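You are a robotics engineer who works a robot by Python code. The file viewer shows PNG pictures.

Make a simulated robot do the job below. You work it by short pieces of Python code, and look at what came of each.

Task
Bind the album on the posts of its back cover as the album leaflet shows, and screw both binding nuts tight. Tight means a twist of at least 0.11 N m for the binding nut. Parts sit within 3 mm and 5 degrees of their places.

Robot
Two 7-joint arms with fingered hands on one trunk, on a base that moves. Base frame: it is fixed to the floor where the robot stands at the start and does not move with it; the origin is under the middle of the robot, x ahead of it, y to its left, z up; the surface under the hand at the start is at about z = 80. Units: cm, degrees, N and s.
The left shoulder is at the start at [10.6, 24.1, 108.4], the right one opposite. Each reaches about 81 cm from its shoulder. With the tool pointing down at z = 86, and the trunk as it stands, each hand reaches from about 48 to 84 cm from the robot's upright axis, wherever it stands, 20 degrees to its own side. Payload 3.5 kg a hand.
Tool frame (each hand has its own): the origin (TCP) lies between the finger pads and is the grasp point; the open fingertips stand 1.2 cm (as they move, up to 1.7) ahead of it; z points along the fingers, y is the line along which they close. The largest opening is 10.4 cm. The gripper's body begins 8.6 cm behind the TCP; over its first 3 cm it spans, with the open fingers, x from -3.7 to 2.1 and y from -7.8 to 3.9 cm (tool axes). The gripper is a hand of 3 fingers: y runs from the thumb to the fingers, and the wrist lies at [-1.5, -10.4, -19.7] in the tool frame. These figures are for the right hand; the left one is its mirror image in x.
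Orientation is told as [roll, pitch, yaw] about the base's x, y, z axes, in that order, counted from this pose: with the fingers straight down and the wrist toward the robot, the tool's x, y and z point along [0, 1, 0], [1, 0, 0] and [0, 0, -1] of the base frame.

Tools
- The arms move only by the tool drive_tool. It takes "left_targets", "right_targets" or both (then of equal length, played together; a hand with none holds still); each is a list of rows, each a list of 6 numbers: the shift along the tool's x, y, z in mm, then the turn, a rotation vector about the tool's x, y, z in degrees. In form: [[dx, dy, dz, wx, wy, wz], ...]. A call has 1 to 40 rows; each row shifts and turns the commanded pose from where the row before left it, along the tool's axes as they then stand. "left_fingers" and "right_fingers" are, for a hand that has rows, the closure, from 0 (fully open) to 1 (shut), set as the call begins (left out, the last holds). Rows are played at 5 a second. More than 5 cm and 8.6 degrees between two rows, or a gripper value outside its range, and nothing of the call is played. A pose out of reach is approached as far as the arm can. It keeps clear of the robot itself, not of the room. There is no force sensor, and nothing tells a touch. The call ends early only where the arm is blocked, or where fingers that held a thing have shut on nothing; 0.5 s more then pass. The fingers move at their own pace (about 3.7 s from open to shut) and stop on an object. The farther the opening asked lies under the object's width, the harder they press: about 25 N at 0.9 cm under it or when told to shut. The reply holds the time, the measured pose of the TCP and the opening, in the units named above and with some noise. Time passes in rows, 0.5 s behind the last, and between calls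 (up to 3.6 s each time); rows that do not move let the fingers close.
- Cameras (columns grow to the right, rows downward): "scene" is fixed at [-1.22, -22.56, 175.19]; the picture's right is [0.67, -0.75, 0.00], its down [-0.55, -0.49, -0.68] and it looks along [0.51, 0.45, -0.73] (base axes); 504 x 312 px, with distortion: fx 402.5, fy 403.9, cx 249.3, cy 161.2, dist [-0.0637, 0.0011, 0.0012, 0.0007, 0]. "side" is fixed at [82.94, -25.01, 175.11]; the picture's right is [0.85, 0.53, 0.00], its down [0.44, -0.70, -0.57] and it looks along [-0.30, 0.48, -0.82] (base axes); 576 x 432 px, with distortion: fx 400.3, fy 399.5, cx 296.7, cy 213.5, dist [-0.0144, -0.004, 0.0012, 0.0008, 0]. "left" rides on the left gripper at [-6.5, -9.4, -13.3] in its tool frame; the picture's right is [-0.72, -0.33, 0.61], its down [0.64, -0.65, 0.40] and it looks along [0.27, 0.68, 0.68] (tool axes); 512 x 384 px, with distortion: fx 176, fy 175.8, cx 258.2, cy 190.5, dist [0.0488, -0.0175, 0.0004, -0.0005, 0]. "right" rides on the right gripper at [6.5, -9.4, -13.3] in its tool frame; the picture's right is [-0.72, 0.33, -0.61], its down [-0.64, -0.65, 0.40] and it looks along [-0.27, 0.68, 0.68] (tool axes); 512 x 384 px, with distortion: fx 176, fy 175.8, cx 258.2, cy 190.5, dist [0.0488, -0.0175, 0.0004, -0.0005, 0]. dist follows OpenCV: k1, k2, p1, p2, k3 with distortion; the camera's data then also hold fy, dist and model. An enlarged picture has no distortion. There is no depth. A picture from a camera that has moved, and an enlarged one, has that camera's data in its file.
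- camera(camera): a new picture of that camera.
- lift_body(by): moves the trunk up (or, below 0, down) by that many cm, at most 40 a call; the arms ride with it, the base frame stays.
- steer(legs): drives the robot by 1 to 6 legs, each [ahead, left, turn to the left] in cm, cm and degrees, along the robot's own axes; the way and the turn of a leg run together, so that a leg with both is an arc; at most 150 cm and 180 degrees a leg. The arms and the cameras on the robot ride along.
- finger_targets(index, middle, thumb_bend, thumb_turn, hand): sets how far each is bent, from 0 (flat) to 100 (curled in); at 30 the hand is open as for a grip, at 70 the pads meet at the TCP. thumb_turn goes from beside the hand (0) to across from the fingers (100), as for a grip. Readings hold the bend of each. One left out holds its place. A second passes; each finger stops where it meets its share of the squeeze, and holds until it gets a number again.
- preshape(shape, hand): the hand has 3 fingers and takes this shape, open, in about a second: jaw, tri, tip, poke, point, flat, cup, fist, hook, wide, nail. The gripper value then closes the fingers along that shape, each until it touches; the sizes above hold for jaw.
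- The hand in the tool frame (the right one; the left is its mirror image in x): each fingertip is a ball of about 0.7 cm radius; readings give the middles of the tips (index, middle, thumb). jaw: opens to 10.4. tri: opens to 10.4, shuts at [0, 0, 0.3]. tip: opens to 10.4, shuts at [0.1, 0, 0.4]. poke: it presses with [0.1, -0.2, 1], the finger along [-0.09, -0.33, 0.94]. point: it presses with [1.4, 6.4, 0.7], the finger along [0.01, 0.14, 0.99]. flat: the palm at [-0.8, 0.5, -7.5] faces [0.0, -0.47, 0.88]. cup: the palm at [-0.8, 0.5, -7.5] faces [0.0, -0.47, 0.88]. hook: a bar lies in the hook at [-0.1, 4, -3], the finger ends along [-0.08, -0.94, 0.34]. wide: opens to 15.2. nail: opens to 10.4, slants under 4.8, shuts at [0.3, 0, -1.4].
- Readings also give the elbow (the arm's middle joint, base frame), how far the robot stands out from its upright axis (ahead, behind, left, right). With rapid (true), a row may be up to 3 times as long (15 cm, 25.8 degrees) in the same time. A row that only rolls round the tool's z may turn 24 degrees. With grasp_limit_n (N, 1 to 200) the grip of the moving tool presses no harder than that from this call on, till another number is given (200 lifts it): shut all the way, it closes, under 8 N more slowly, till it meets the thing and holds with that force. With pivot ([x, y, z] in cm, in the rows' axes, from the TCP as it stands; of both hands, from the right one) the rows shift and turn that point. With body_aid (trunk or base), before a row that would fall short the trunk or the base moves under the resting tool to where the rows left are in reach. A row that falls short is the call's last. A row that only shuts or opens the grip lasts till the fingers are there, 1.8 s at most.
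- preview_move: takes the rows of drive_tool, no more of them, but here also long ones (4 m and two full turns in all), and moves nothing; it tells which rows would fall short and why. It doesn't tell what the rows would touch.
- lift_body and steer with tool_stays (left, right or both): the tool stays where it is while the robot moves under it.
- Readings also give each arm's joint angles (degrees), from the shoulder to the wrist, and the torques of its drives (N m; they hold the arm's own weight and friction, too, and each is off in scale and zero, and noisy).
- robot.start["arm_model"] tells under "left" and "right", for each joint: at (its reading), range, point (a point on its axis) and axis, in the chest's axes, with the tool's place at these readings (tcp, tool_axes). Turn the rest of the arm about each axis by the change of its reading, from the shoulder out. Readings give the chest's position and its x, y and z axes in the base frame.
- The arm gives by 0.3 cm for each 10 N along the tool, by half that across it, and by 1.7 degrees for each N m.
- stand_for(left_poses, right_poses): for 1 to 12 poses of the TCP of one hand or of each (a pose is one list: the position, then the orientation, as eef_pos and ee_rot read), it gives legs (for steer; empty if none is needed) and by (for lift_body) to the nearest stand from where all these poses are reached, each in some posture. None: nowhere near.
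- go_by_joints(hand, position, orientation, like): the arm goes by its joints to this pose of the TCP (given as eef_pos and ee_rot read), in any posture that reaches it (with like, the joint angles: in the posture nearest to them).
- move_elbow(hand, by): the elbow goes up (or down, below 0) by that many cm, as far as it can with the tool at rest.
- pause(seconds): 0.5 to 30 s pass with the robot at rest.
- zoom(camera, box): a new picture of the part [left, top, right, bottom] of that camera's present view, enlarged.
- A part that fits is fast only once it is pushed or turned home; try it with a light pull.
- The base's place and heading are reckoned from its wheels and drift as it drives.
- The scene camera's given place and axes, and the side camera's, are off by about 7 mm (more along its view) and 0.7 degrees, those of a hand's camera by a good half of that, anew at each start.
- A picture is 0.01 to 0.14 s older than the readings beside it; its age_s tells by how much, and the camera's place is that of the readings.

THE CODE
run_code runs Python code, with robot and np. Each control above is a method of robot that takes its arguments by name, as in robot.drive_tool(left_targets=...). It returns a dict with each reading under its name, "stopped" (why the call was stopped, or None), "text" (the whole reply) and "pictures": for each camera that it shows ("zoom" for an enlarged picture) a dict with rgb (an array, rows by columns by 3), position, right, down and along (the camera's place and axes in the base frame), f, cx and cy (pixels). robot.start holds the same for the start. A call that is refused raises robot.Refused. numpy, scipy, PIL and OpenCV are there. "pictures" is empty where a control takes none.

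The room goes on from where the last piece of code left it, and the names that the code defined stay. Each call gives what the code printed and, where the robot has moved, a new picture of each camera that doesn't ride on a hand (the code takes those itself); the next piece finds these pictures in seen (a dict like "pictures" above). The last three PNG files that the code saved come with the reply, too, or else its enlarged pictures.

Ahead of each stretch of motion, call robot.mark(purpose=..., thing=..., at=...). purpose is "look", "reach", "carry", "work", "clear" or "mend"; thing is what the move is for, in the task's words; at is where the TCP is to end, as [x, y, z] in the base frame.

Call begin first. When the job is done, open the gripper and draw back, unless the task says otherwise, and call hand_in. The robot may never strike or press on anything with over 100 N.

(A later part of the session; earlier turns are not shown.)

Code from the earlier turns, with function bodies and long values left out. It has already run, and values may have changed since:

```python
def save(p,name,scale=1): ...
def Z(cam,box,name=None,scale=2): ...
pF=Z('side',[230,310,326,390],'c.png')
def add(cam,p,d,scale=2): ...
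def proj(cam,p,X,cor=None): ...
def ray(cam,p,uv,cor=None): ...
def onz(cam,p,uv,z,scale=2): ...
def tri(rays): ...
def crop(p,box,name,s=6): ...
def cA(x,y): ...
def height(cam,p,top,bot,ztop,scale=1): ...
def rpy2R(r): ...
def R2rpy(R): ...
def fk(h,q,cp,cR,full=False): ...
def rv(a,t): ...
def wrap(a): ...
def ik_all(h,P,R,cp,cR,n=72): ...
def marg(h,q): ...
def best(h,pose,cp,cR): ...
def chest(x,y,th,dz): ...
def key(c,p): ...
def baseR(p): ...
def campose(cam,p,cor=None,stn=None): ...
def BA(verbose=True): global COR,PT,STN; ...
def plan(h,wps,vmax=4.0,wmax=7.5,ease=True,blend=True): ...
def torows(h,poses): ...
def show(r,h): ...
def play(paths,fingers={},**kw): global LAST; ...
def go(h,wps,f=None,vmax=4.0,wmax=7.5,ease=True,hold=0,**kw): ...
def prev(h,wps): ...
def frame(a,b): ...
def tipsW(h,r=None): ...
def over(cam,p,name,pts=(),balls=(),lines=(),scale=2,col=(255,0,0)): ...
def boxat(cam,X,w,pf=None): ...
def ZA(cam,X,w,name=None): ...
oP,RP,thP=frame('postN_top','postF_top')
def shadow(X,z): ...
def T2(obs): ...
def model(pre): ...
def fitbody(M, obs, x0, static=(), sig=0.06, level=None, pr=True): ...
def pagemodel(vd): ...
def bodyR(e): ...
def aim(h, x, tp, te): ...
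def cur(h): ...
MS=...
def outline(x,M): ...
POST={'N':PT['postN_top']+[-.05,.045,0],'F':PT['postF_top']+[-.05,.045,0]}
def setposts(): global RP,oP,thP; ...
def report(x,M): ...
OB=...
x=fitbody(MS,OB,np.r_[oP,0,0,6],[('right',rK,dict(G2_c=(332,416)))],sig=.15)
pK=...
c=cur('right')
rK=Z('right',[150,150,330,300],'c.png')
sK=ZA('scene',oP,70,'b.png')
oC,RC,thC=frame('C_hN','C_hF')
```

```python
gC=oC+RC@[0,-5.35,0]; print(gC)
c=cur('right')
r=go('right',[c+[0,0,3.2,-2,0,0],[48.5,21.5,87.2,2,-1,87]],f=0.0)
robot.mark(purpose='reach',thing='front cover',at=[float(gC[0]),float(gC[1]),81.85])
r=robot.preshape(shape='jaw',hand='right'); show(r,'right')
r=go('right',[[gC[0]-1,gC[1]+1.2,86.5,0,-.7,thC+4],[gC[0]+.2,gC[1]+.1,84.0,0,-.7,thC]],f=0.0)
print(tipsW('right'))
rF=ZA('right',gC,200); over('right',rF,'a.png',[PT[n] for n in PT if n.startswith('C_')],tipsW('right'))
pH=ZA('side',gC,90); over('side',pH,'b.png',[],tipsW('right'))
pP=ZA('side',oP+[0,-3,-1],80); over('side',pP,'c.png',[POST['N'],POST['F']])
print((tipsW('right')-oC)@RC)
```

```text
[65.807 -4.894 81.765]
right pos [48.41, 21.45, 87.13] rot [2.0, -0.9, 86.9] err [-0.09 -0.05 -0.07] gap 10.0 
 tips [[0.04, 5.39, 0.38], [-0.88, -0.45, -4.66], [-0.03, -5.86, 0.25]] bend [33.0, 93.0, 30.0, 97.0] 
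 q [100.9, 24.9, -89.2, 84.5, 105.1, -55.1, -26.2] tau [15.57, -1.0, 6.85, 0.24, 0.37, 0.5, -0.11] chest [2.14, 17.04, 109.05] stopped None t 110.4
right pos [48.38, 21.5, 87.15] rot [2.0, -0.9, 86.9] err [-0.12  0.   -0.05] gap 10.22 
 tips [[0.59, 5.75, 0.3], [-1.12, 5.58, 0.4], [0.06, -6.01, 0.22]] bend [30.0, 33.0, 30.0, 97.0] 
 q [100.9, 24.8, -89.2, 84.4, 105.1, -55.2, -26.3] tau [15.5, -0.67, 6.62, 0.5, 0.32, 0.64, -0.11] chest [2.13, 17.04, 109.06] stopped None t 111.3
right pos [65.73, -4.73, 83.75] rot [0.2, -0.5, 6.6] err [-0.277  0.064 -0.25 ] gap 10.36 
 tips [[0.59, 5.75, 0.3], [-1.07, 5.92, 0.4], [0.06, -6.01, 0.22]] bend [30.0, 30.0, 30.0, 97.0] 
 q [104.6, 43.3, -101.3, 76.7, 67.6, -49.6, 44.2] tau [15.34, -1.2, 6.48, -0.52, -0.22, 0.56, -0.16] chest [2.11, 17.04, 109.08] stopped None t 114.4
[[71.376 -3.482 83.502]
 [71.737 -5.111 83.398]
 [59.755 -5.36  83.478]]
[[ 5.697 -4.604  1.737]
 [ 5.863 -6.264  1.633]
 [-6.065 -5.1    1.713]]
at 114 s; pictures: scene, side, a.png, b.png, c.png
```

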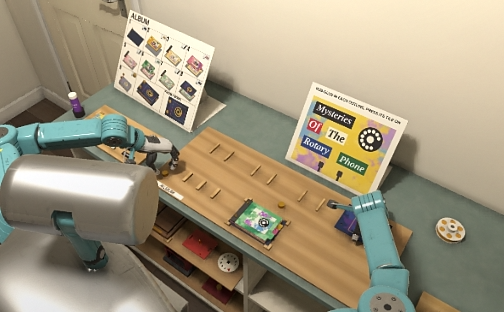

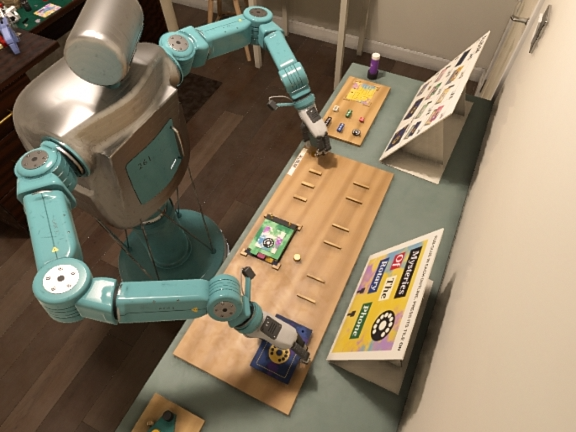

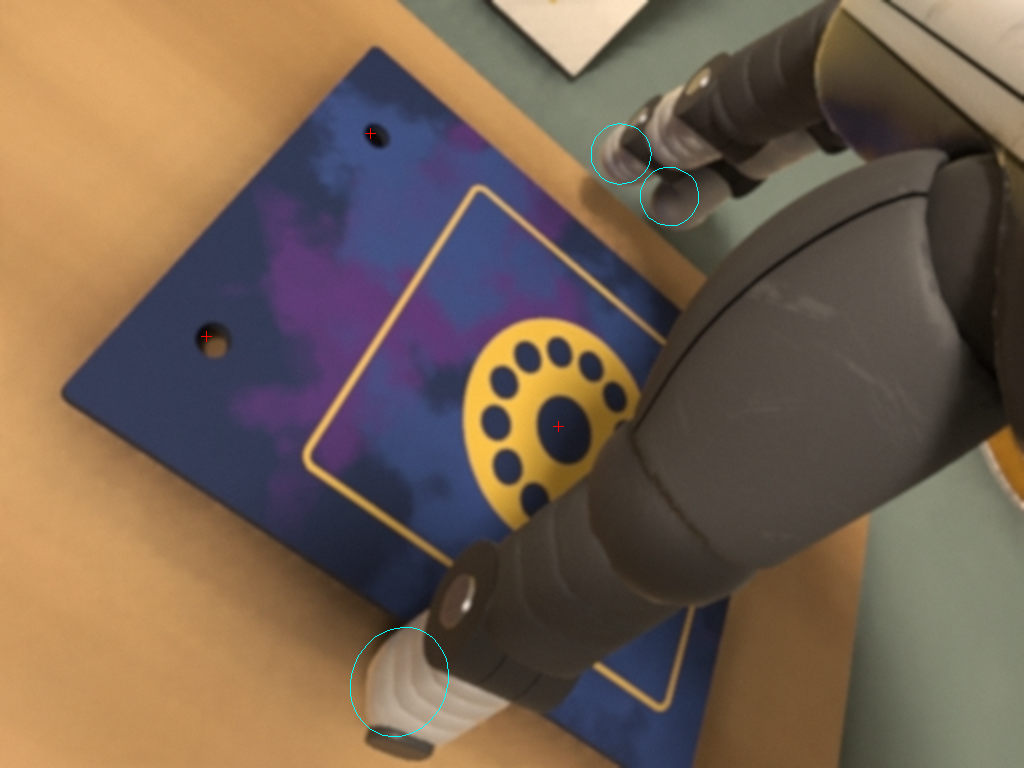

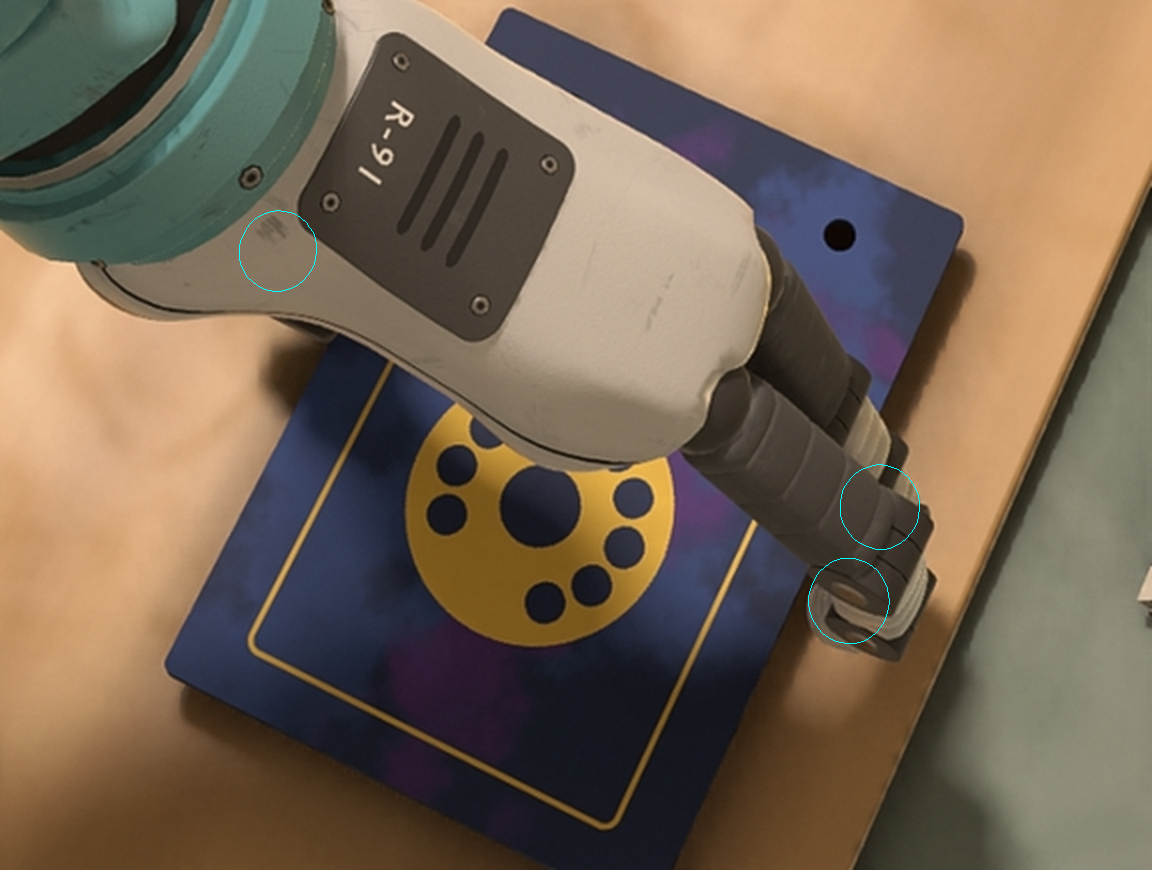

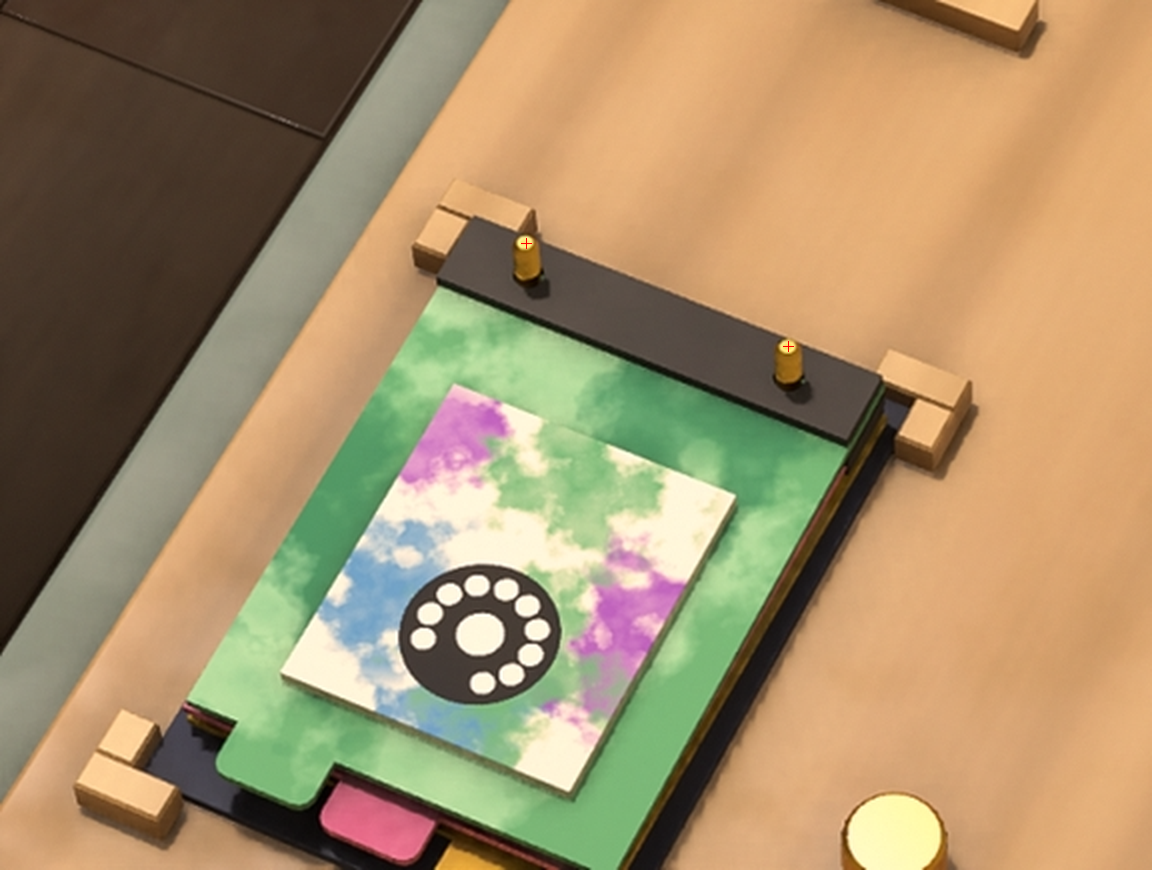

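```python
c=cur('right')
r=go('right',[[c[0]+.15,c[1]-.08,83.2,0,-.8,thC+.1],[c[0]+.15,c[1]-.08,81.8,0,-.8,thC+.1]],vmax=.9)
print((tipsW('right')-oC)@RC)
rF=Z('right',[130,140,330,320]); over('right',rF,'a.png',[PT[n] for n in PT if n.startswith('C_')],tipsW('right'))
pH=ZA('side',gC,90); over('side',pH,'b.png',[PT[n] for n in PT if n.startswith('C_')],tipsW('right'))
```

```text
right pos [66.1, -4.91, 81.82] rot [0.1, -0.8, 6.8] err [-0.057 -0.036  0.02 ] gap 10.31 
 tips [[0.59, 5.75, 0.3], [-1.07, 5.92, 0.4], [0.06, -6.01, 0.22]] bend [30.0, 30.0, 30.0, 97.0] 
 q [102.1, 42.5, -101.3, 74.7, 66.3, -47.2, 44.2] tau [13.67, -0.15, 5.02, 0.16, -0.09, 0.44, -0.09] chest [2.08, 17.05, 109.09] stopped None t 115.5
[[ 6.042 -4.807 -0.164]
 [ 6.215 -6.467 -0.264]
 [-5.717 -5.344 -0.249]]
at 116 s; pictures: scene, side, a.png, b.png
```

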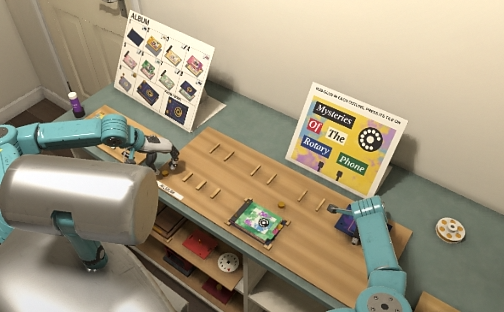

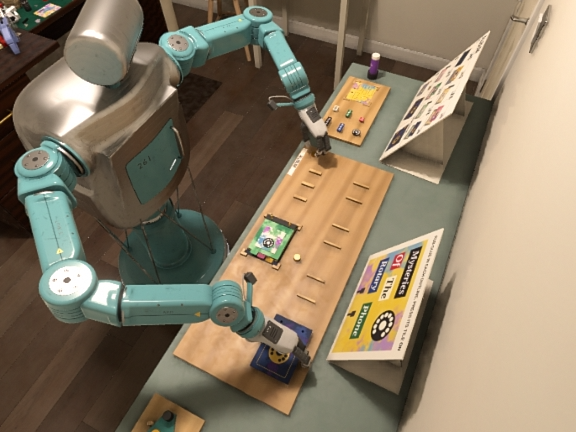

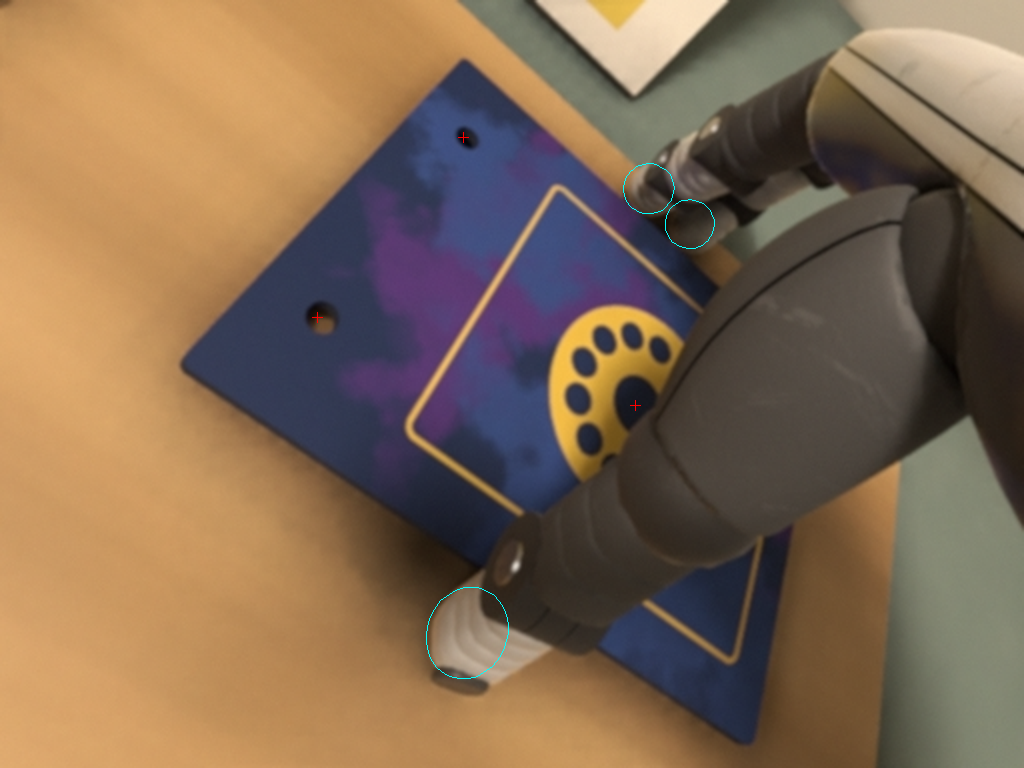

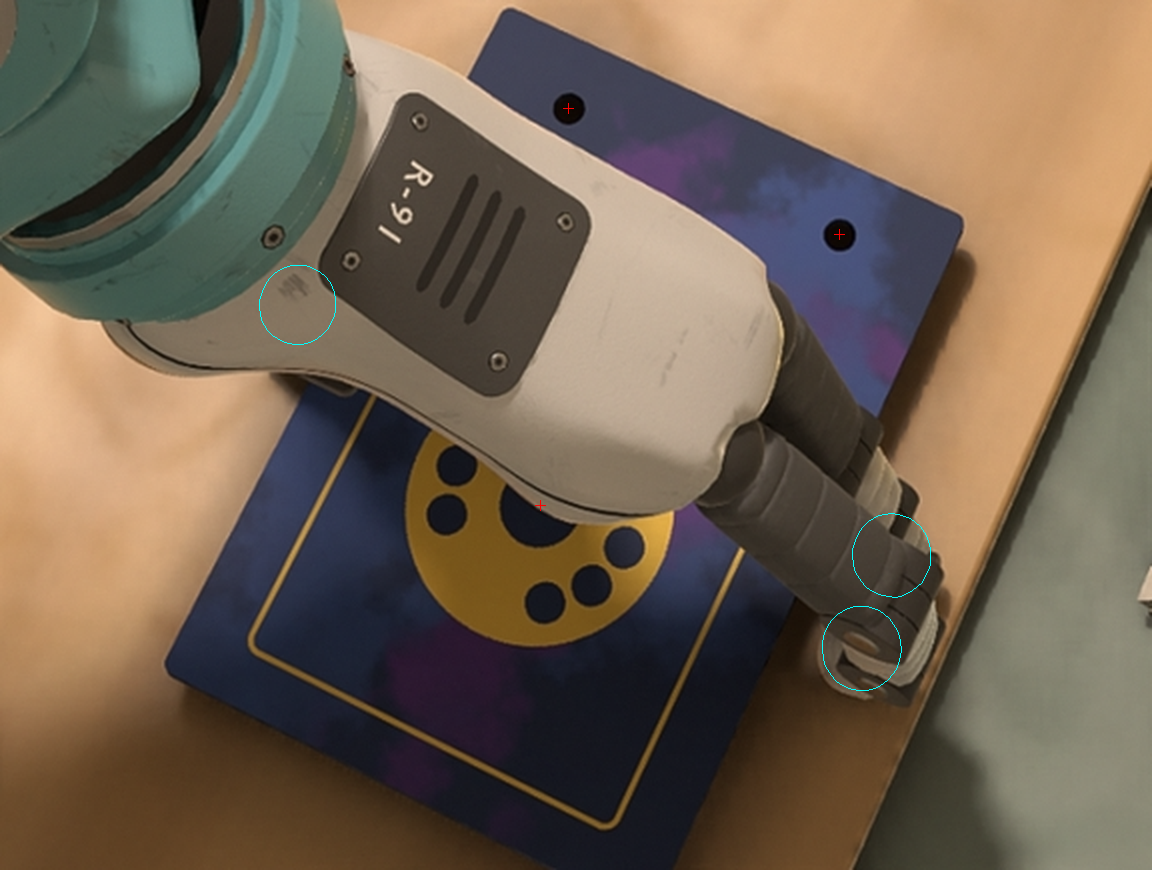

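```python
r=go('right',[cur('right')+[-.05,0,0,0,0,0]],f=0.23,hold=5,grasp_limit_n=5)
rG=Z('right',[130,140,330,320],'c.png')
if 8.8<r['right_finger_gap']<9.8:
    robot.mark(purpose='carry',thing='front cover',at=[47.5,18.2,83.0])
    c=cur('right'); r=go('right',[c+[0,0,2.6,0,0,0]],vmax=.8)
    rH=Z('right',[130,140,330,320],'c.png')
pH=ZA('side',gC+[0,0,2],100,'a.png')
sF=ZA('scene',gC+[0,0,2],84,'b.png')
```

```text
right pos [66.1, -4.93, 81.83] rot [0.1, -0.8, 6.8] err [-0.007 -0.056  0.03 ] gap 9.15 
 tips [[0.67, 5.27, 0.42], [-1.14, 5.37, 0.31], [0.0, -5.36, 0.25]] bend [35.0, 35.0, 34.0, 98.0] 
 q [102.1, 42.6, -101.3, 74.8, 66.3, -47.2, 44.1] tau [13.72, -0.34, 4.64, -0.09, -0.05, 0.11, -0.15] chest [2.11, 17.05, 109.08] stopped None t 117.1
right pos [65.97, -4.98, 84.26] rot [0.1, -0.6, 6.7] err [-0.137 -0.106 -0.14 ] gap 9.12 
 tips [[0.67, 5.27, 0.42], [-1.14, 5.37, 0.31], [0.0, -5.36, 0.25]] bend [35.0, 35.0, 34.0, 98.0] 
 q [104.3, 43.4, -100.0, 76.1, 67.9, -50.3, 42.8] tau [16.29, -0.3, 6.37, -0.39, -0.17, 0.53, -0.15] chest [2.13, 17.04, 109.07] stopped None t 118.4
at 118 s; pictures: scene, side, c.png, a.png, b.png
```

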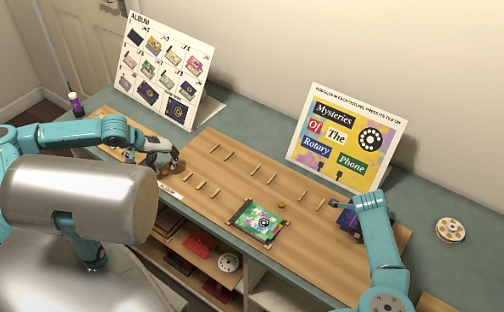

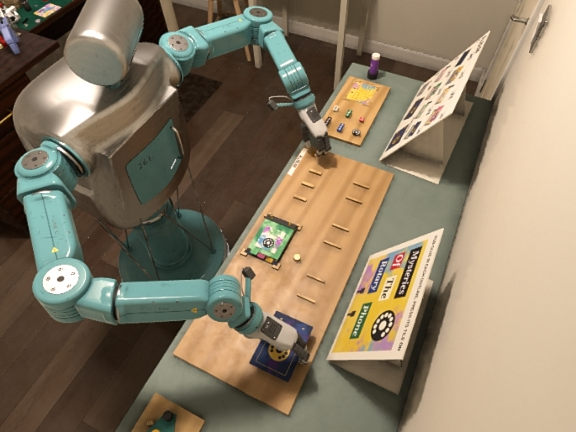

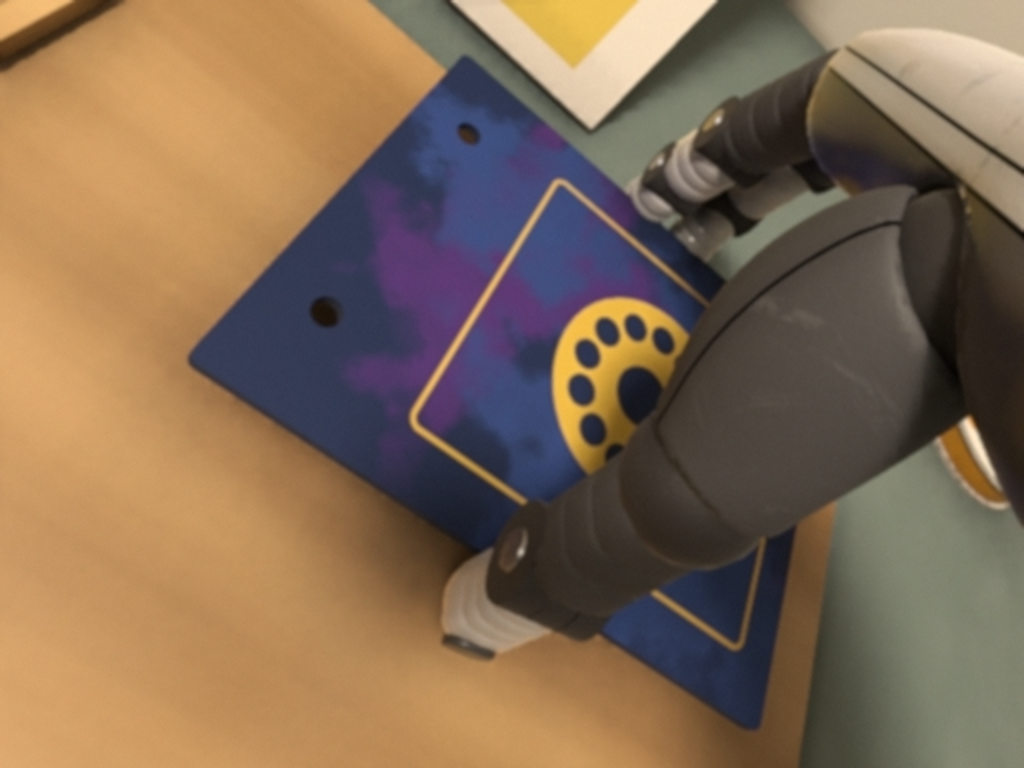

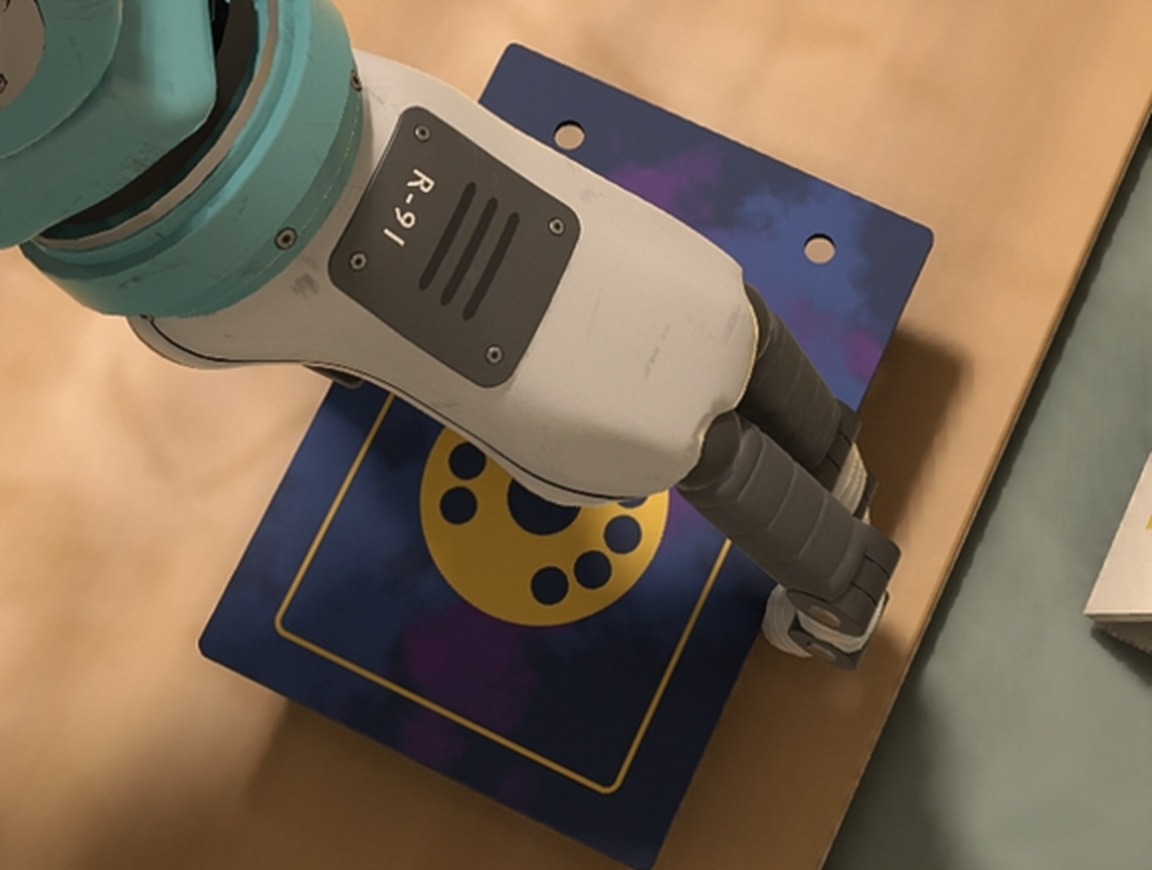

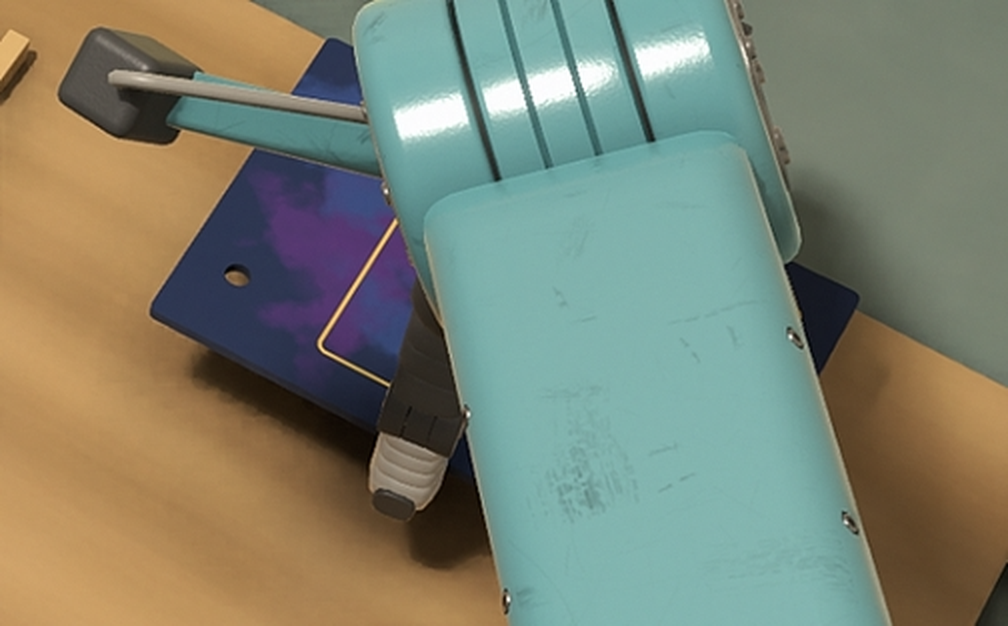

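```python
MC={k:RC.T@(onz('side',pF,q,oC[2])-oC) for k,q in dict(fNL=(534,209),fFL=(828.5,350),fNR=(345,581),fFR=(648,735),d1=(510,469),d10=(593,544),dial=(589.5,462.5)).items()}
MC['hN']=np.array([-2.797,0,0]);MC['hF']=np.array([2.797,0,0]); print(MC)
OB=[('right',rH,dict(hN=(327,312),hF=(469.5,134),fNL=(413,421),fFL=(560,181),fNR=(738,647))),('side',pH,dict(hN=(569,134),hF=(819.5,248),fNR=(278,628),fFR=(611,791),d1=(458,506),d10=(549,585))),('scene',sF,dict(hN=(237.5,274),fNL=(320,346)))]
x=fitbody(MC,OB,[65,0,84.5,0,0,6],sig=.2)
w=aim('right',x,oP+[0,0,0.95],[0,0,thP]); print(w)
c=cur('right')
W=[c+(w-c)*.15+[0,0,1.2,0,0,0],c+(w-c)*.9+[0,0,1.0,0,0,0],w]
r=go('right',W,vmax=2.8)
rH=Z('right',[110,135,330,315],'c.png')
pH=ZA('side',oP+[0,-4,0],96,'a.png')
sF=ZA('scene',oP+[0,-4,0],84,'b.png')
```

```text
{'fNL': array([-3.536, -2.412,  0.   ]), 'fFL': array([ 3.572, -2.454,  0.   ]), 'fNR': array([ -3.53 , -11.057,   0.   ]), 'fFR': array([  3.523, -11.093,   0.   ]), 'd1': array([-1.464, -7.57 ,  0.   ]), 'd10': array([ 0.811, -8.196,  0.   ]), 'dial': array([-0.005, -6.737,  0.   ]), 'hN': array([-2.797,  0.   ,  0.   ]), 'hF': array([2.797, 0.   , 0.   ])}
body [65.264  0.43  84.027 -0.608 -0.135  7.11 ] sd [0.009 0.007 0.022 0.178 0.241 0.057] 
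stn [ 0.039  0.152 -0.133  0.007 -0.001  0.028] res [ 0.2  0.4 -1.2 -0.5  0.3 -0.   0.8  0.1 -0.2 -0.2 -0.1  0.1 -0.3 -0.5  1.8 -1.2 -1.3  0.8  0.4 -1.1 -0.   0.7  1.5  0.6 -0.   0.3  0.2  0.8 -0.7  0.1 -0.
  0.4]
[47.681 18.191 84.965  0.608 -0.663  6.453]
right pos [47.65, 18.23, 84.86] rot [0.6, -0.5, 6.6] err [-0.031  0.039 -0.105] gap 9.01 
 tips [[0.55, 5.23, 0.36], [-1.15, 5.2, 0.41], [-0.05, -5.53, 0.35]] bend [36.0, 35.0, 36.0, 98.0] 
 q [107.3, 21.9, -101.1, 110.2, 51.4, -80.0, 94.8] tau [14.34, 0.0, 6.34, -0.18, -0.59, 0.19, -0.17] chest [2.07, 16.97, 108.78] stopped None t 121.3
at 121 s; pictures: scene, side, c.png, a.png, b.png
```

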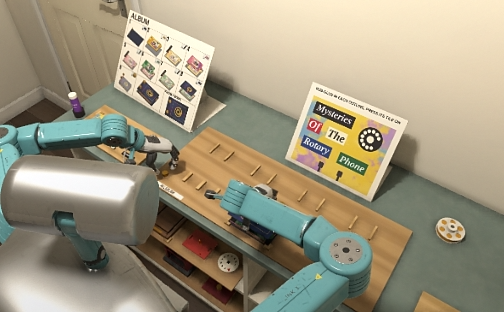

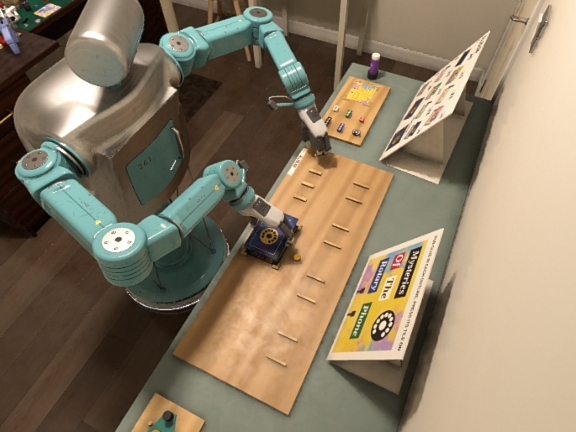

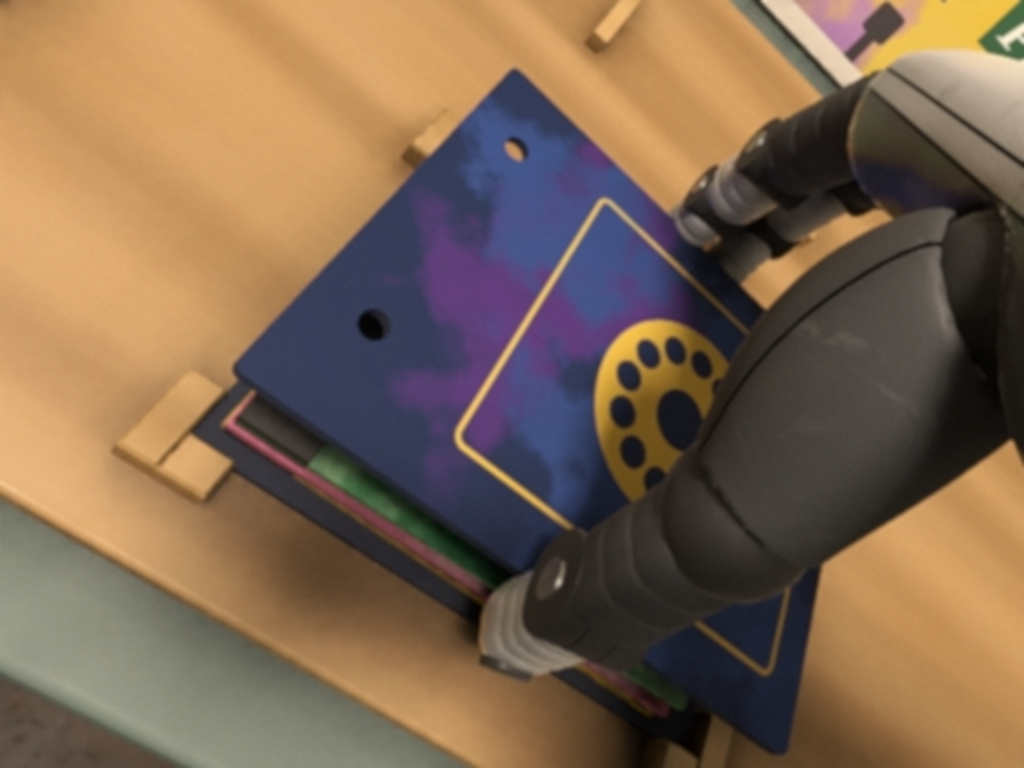

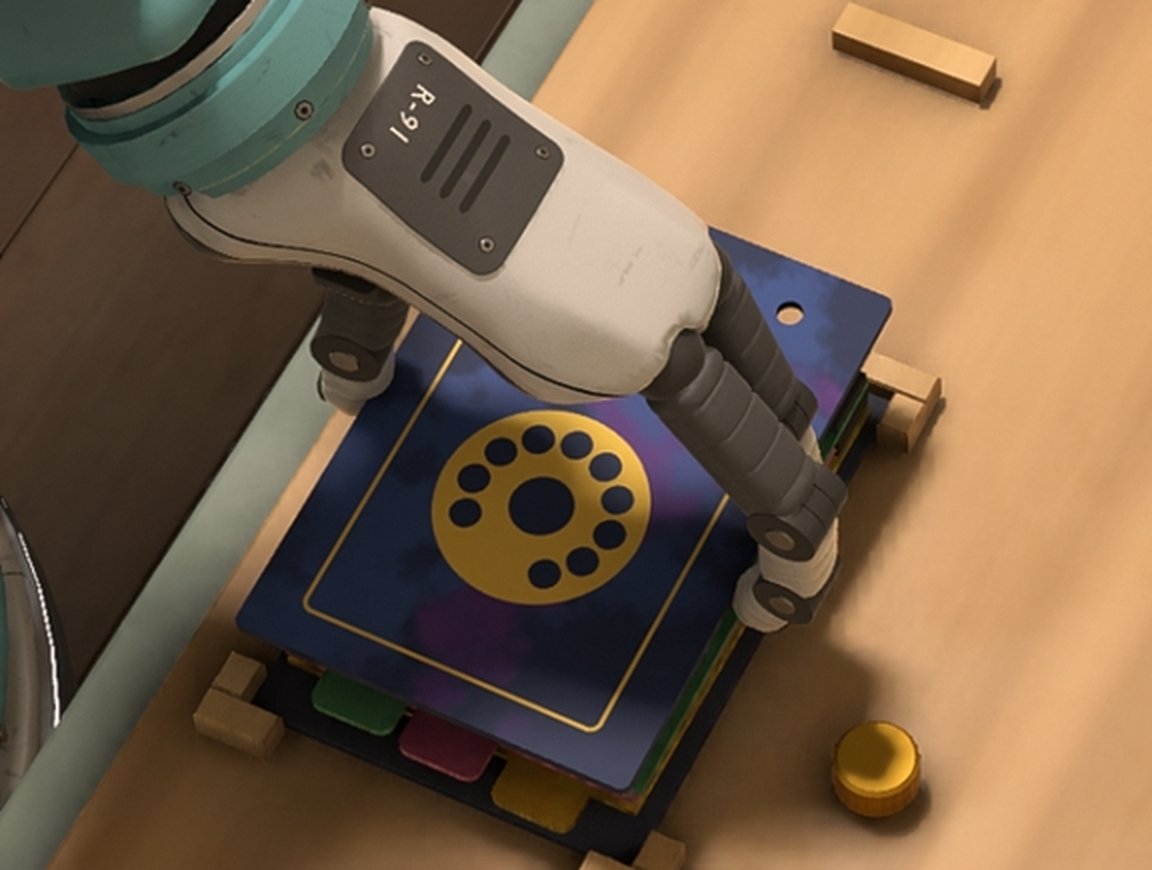

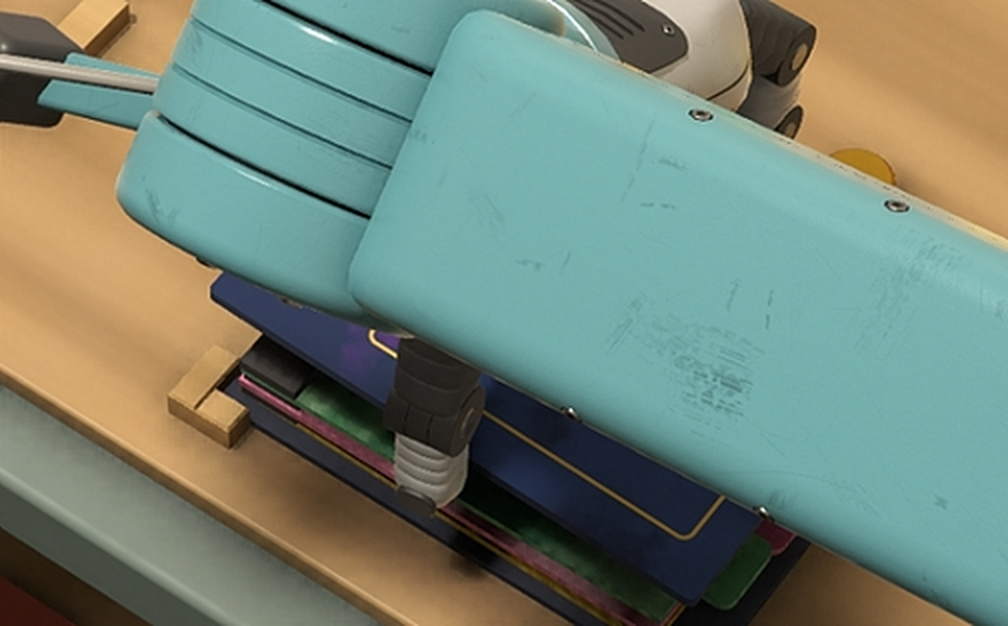

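```python
OB=[('right',rH,dict(hN=(374.5,325),hF=(516.5,149.5),fNL=(459,440),fFL=(606,200),fNR=(767,673))),('side',pH,dict(hF=(790.5,313),fNR=(306,606),fFR=(594,728),d1=(465,512),d10=(544.5,574),dial=(541.5,506))),('scene',sF,dict(fNL=(370,337),fNR=(689,537)))]
x=fitbody(MC,OB,np.r_[oP,0,0,6],sig=.15); report(x,MC)
if np.linalg.norm((x[:3]-oP)[:2])<.5:
    r=play({'right':[aim('right',x,oP+[0,0,.55],[0,0,thP])]})
    rH=Z('right',[110,135,330,315],'c.png')
    pH=ZA('side',oP+[0,-4,0],96,'a.png')
    sF=ZA('scene',oP+[0,-4,0],84,'b.png')
```

```text
body [46.881 23.582 85.134  2.8    0.271  6.625] sd [0.013 0.01  0.024 0.153 0.217 0.075] 
stn [ 0.081  0.117  0.045 -0.042 -0.025  0.055] res [-0.3  1.7  0.8 -0.5 -1.7 -1.   0.3  0.8  1.5 -1.3 -0.8 -1.   0.5 -0.1 -0.1  2.1  0.3  0.3 -0.8 -0.7  0.1  0.3  1.6 -0.8 -2.2 -0.   0.5  0.8  0.3 -0.6 -0.4
  0.8]
N hole-post [0.004 0.082 1.443]
F hole-post [0.01  0.075 1.425]
right pos [47.69, 18.12, 84.44] rot [-2.0, -0.9, 6.7] err [0.008 0.009 0.092] gap 9.23 
 tips [[0.59, 5.14, 0.45], [-1.15, 5.2, 0.41], [-0.05, -5.53, 0.35]] bend [36.0, 35.0, 34.0, 98.0] 
 q [107.2, 20.3, -102.1, 109.4, 50.8, -81.7, 94.6] tau [14.11, -0.99, 6.3, 0.35, -0.65, 0.04, -0.06] chest [2.07, 16.95, 108.78] stopped None t 122.1
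at 122 s; pictures: scene, side, c.png, a.png, b.png
```

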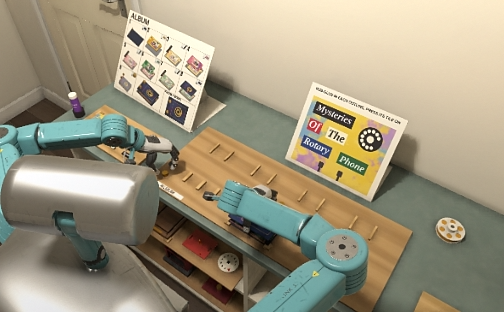

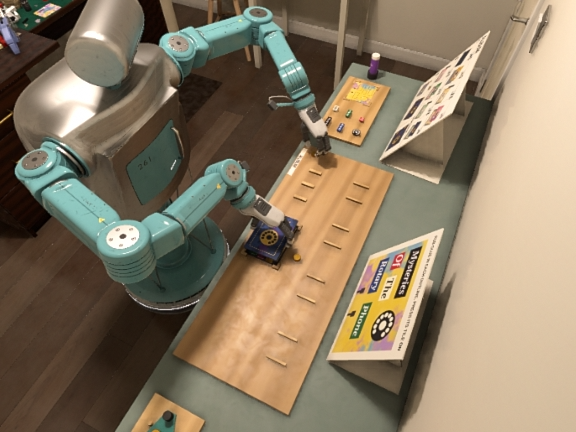

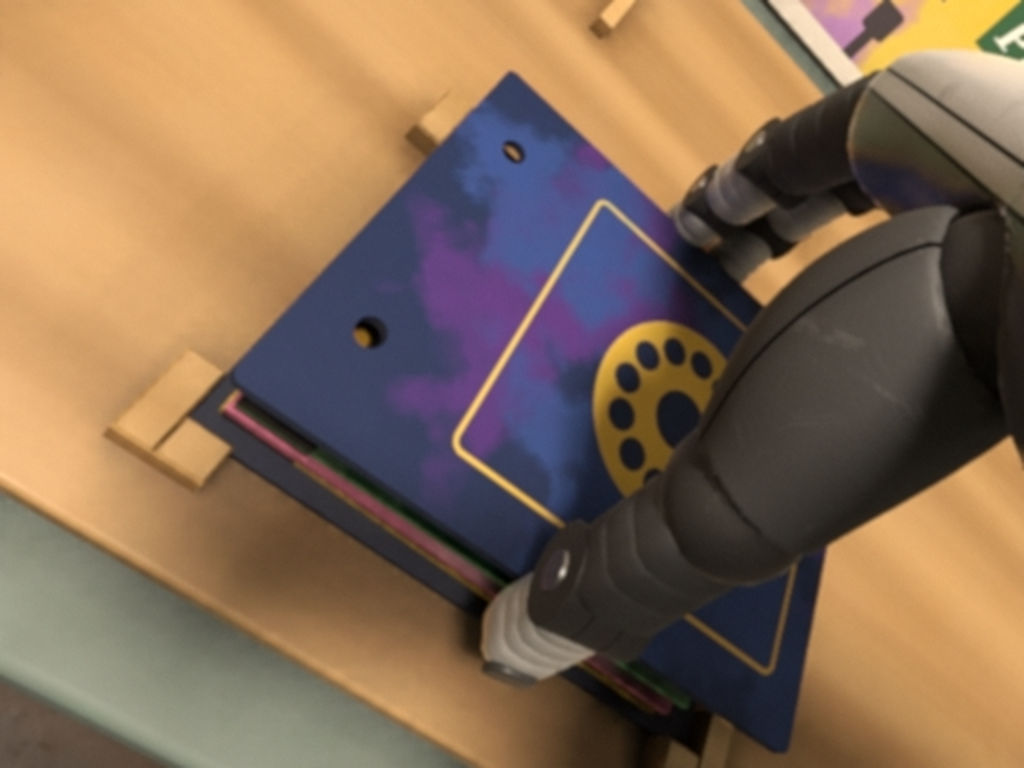

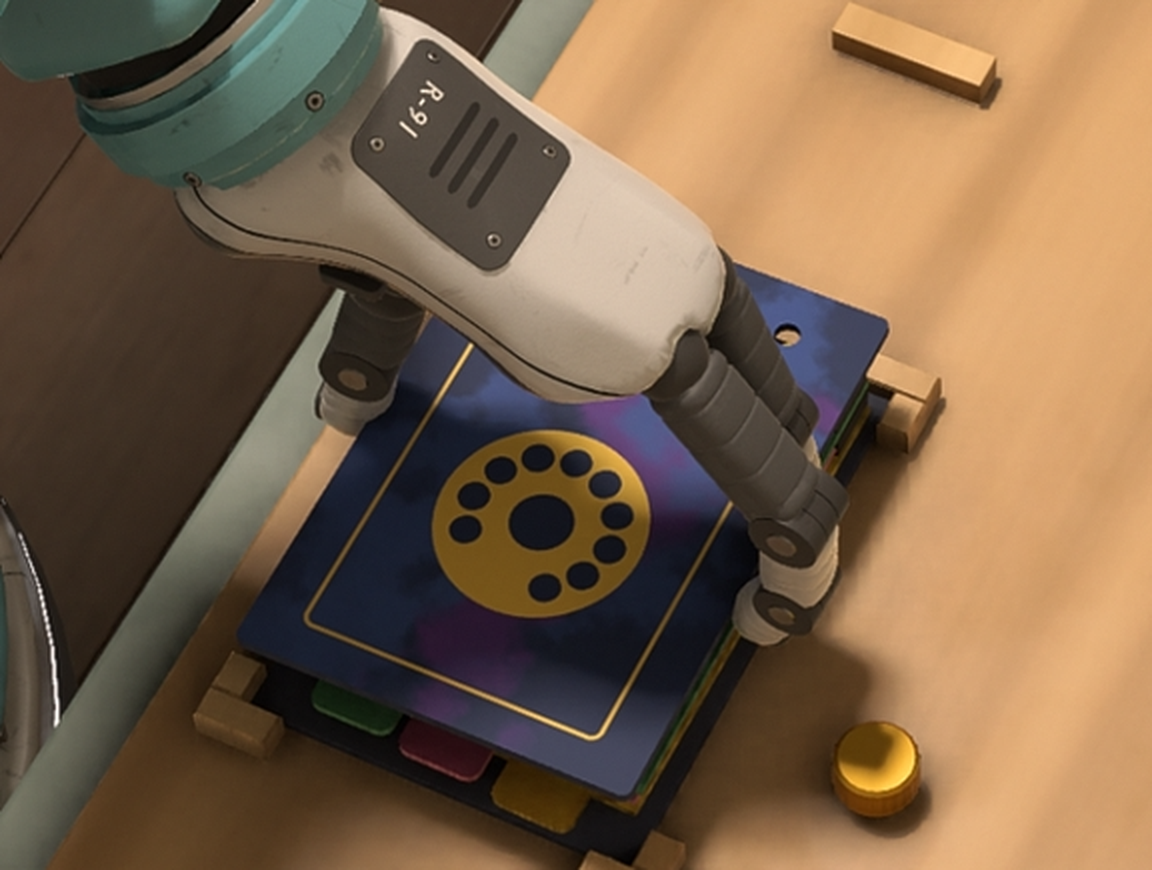

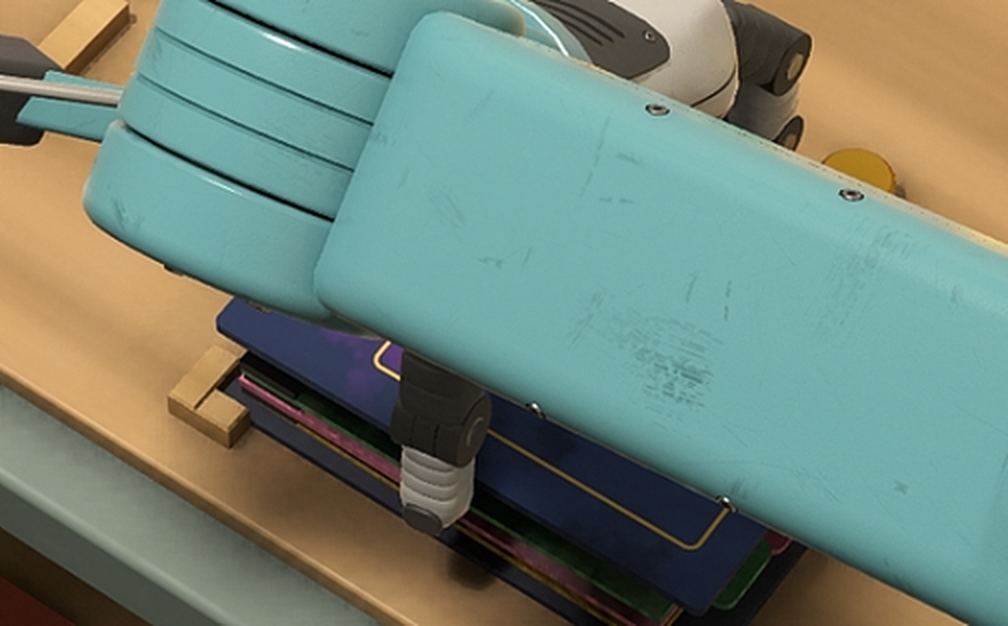

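```python
OB=[('right',rH,dict(hN=(371,332),hF=(513.5,152),fNL=(456,445),fFL=(604,202),fNR=(768,672))),('side',pH,dict(hF=(788.5,334),fNR=(307,620),fFR=(594,737),d1=(465,529),d10=(544.5,587),dial=(541.5,522))),('scene',sF,dict(fNL=(376,361),fNR=(695,547)))]
x=fitbody(MC,OB,np.r_[oP,0,0,6],sig=.15); report(x,MC)
print(x, cur('right'))
r_=Z('right',[110,135,330,315],'a.png'); p_=ZA('side',oP+[0,-4,0],96,'b.png')
```

```text
body [46.866 23.467 84.283 -0.312 -1.195  7.05 ] sd [0.013 0.01  0.024 0.148 0.213 0.071] 
stn [ 0.044  0.005  0.019 -0.032 -0.023  0.031] res [-0.4  1.5  0.7  0.2 -1.3 -0.9  0.6 -0.1  0.9 -0.9 -0.9 -0.2 -0.1  0.2  0.6  1.1  0.4 -0.5 -0.7  0.2 -0.1  0.3  0.6 -1.1 -1.5  0.1  0.3  0.   0.1 -0.5 -0.3
  0.4]
N hole-post [-0.008 -0.053  0.521]
F hole-post [-0.008 -0.019  0.645]
[46.866 23.467 84.283 -0.312 -1.195  7.05   0.044  0.005  0.019 -0.032 -0.023  0.031] [47.682 18.111 84.348 -2.192 -0.941  6.575]
at 122 s; pictures: a.png, b.png
```

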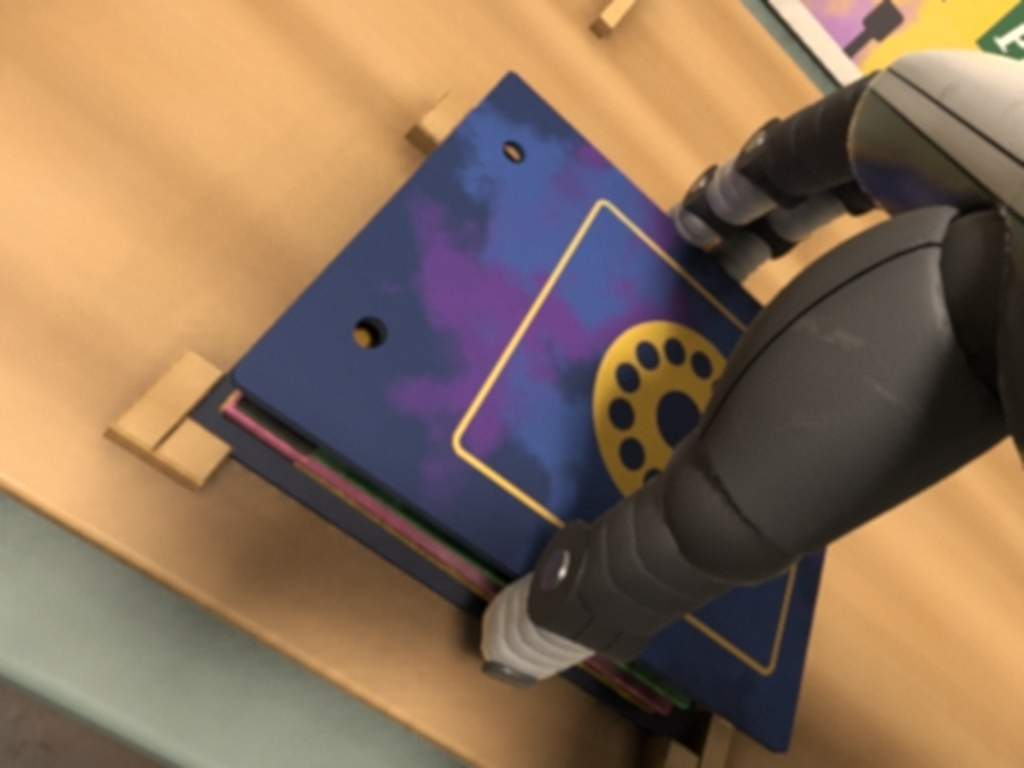

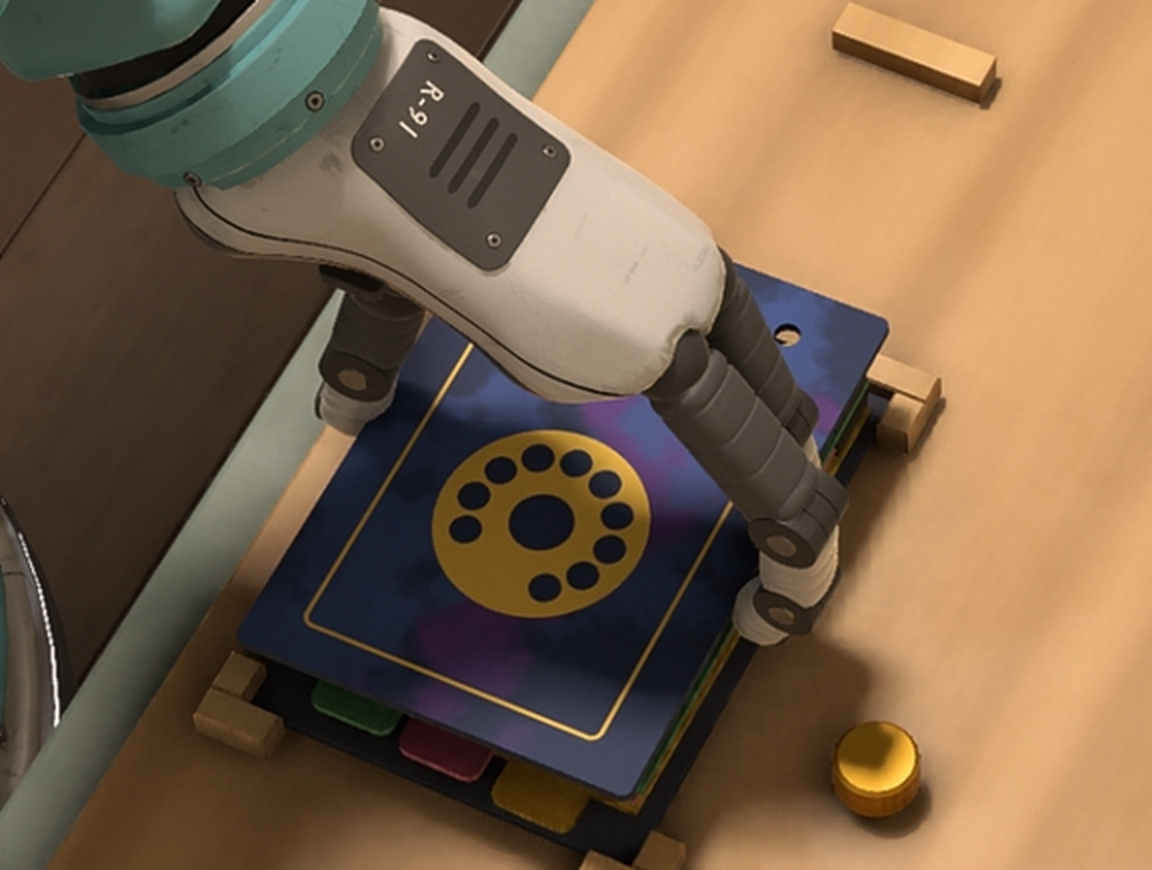

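```python
ps=[aim('right',x,oP+[0,0,dz],[0,0,thP]) for dz in(.4,.1,-.25,-.6)]
robot.mark(purpose='carry',thing='front cover',at=[float(v) for v in ps[-1][:3]])
play({'right':ps})
rH=Z('right',[110,135,330,315],'a.png'); pH=ZA('side',oP+[0,-4,0],96,'b.png'); sF=ZA('scene',oP+[0,-4,0],84,'c.png')
```

```text
right pos [47.44, 18.06, 83.03] rot [-1.8, 0.4, 6.2] err [-0.219 -0.083 -0.102] gap 9.16 
 tips [[0.59, 5.14, 0.45], [-1.15, 5.2, 0.41], [-0.05, -5.53, 0.35]] bend [36.0, 35.0, 34.0, 98.0] 
 q [105.6, 20.2, -102.4, 108.3, 50.6, -80.9, 94.6] tau [14.71, -0.66, 6.37, 0.19, -0.62, 0.09, -0.1] chest [2.08, 16.97, 108.78] stopped None t 123.3
at 123 s; pictures: scene, side, a.png, b.png, c.png
```

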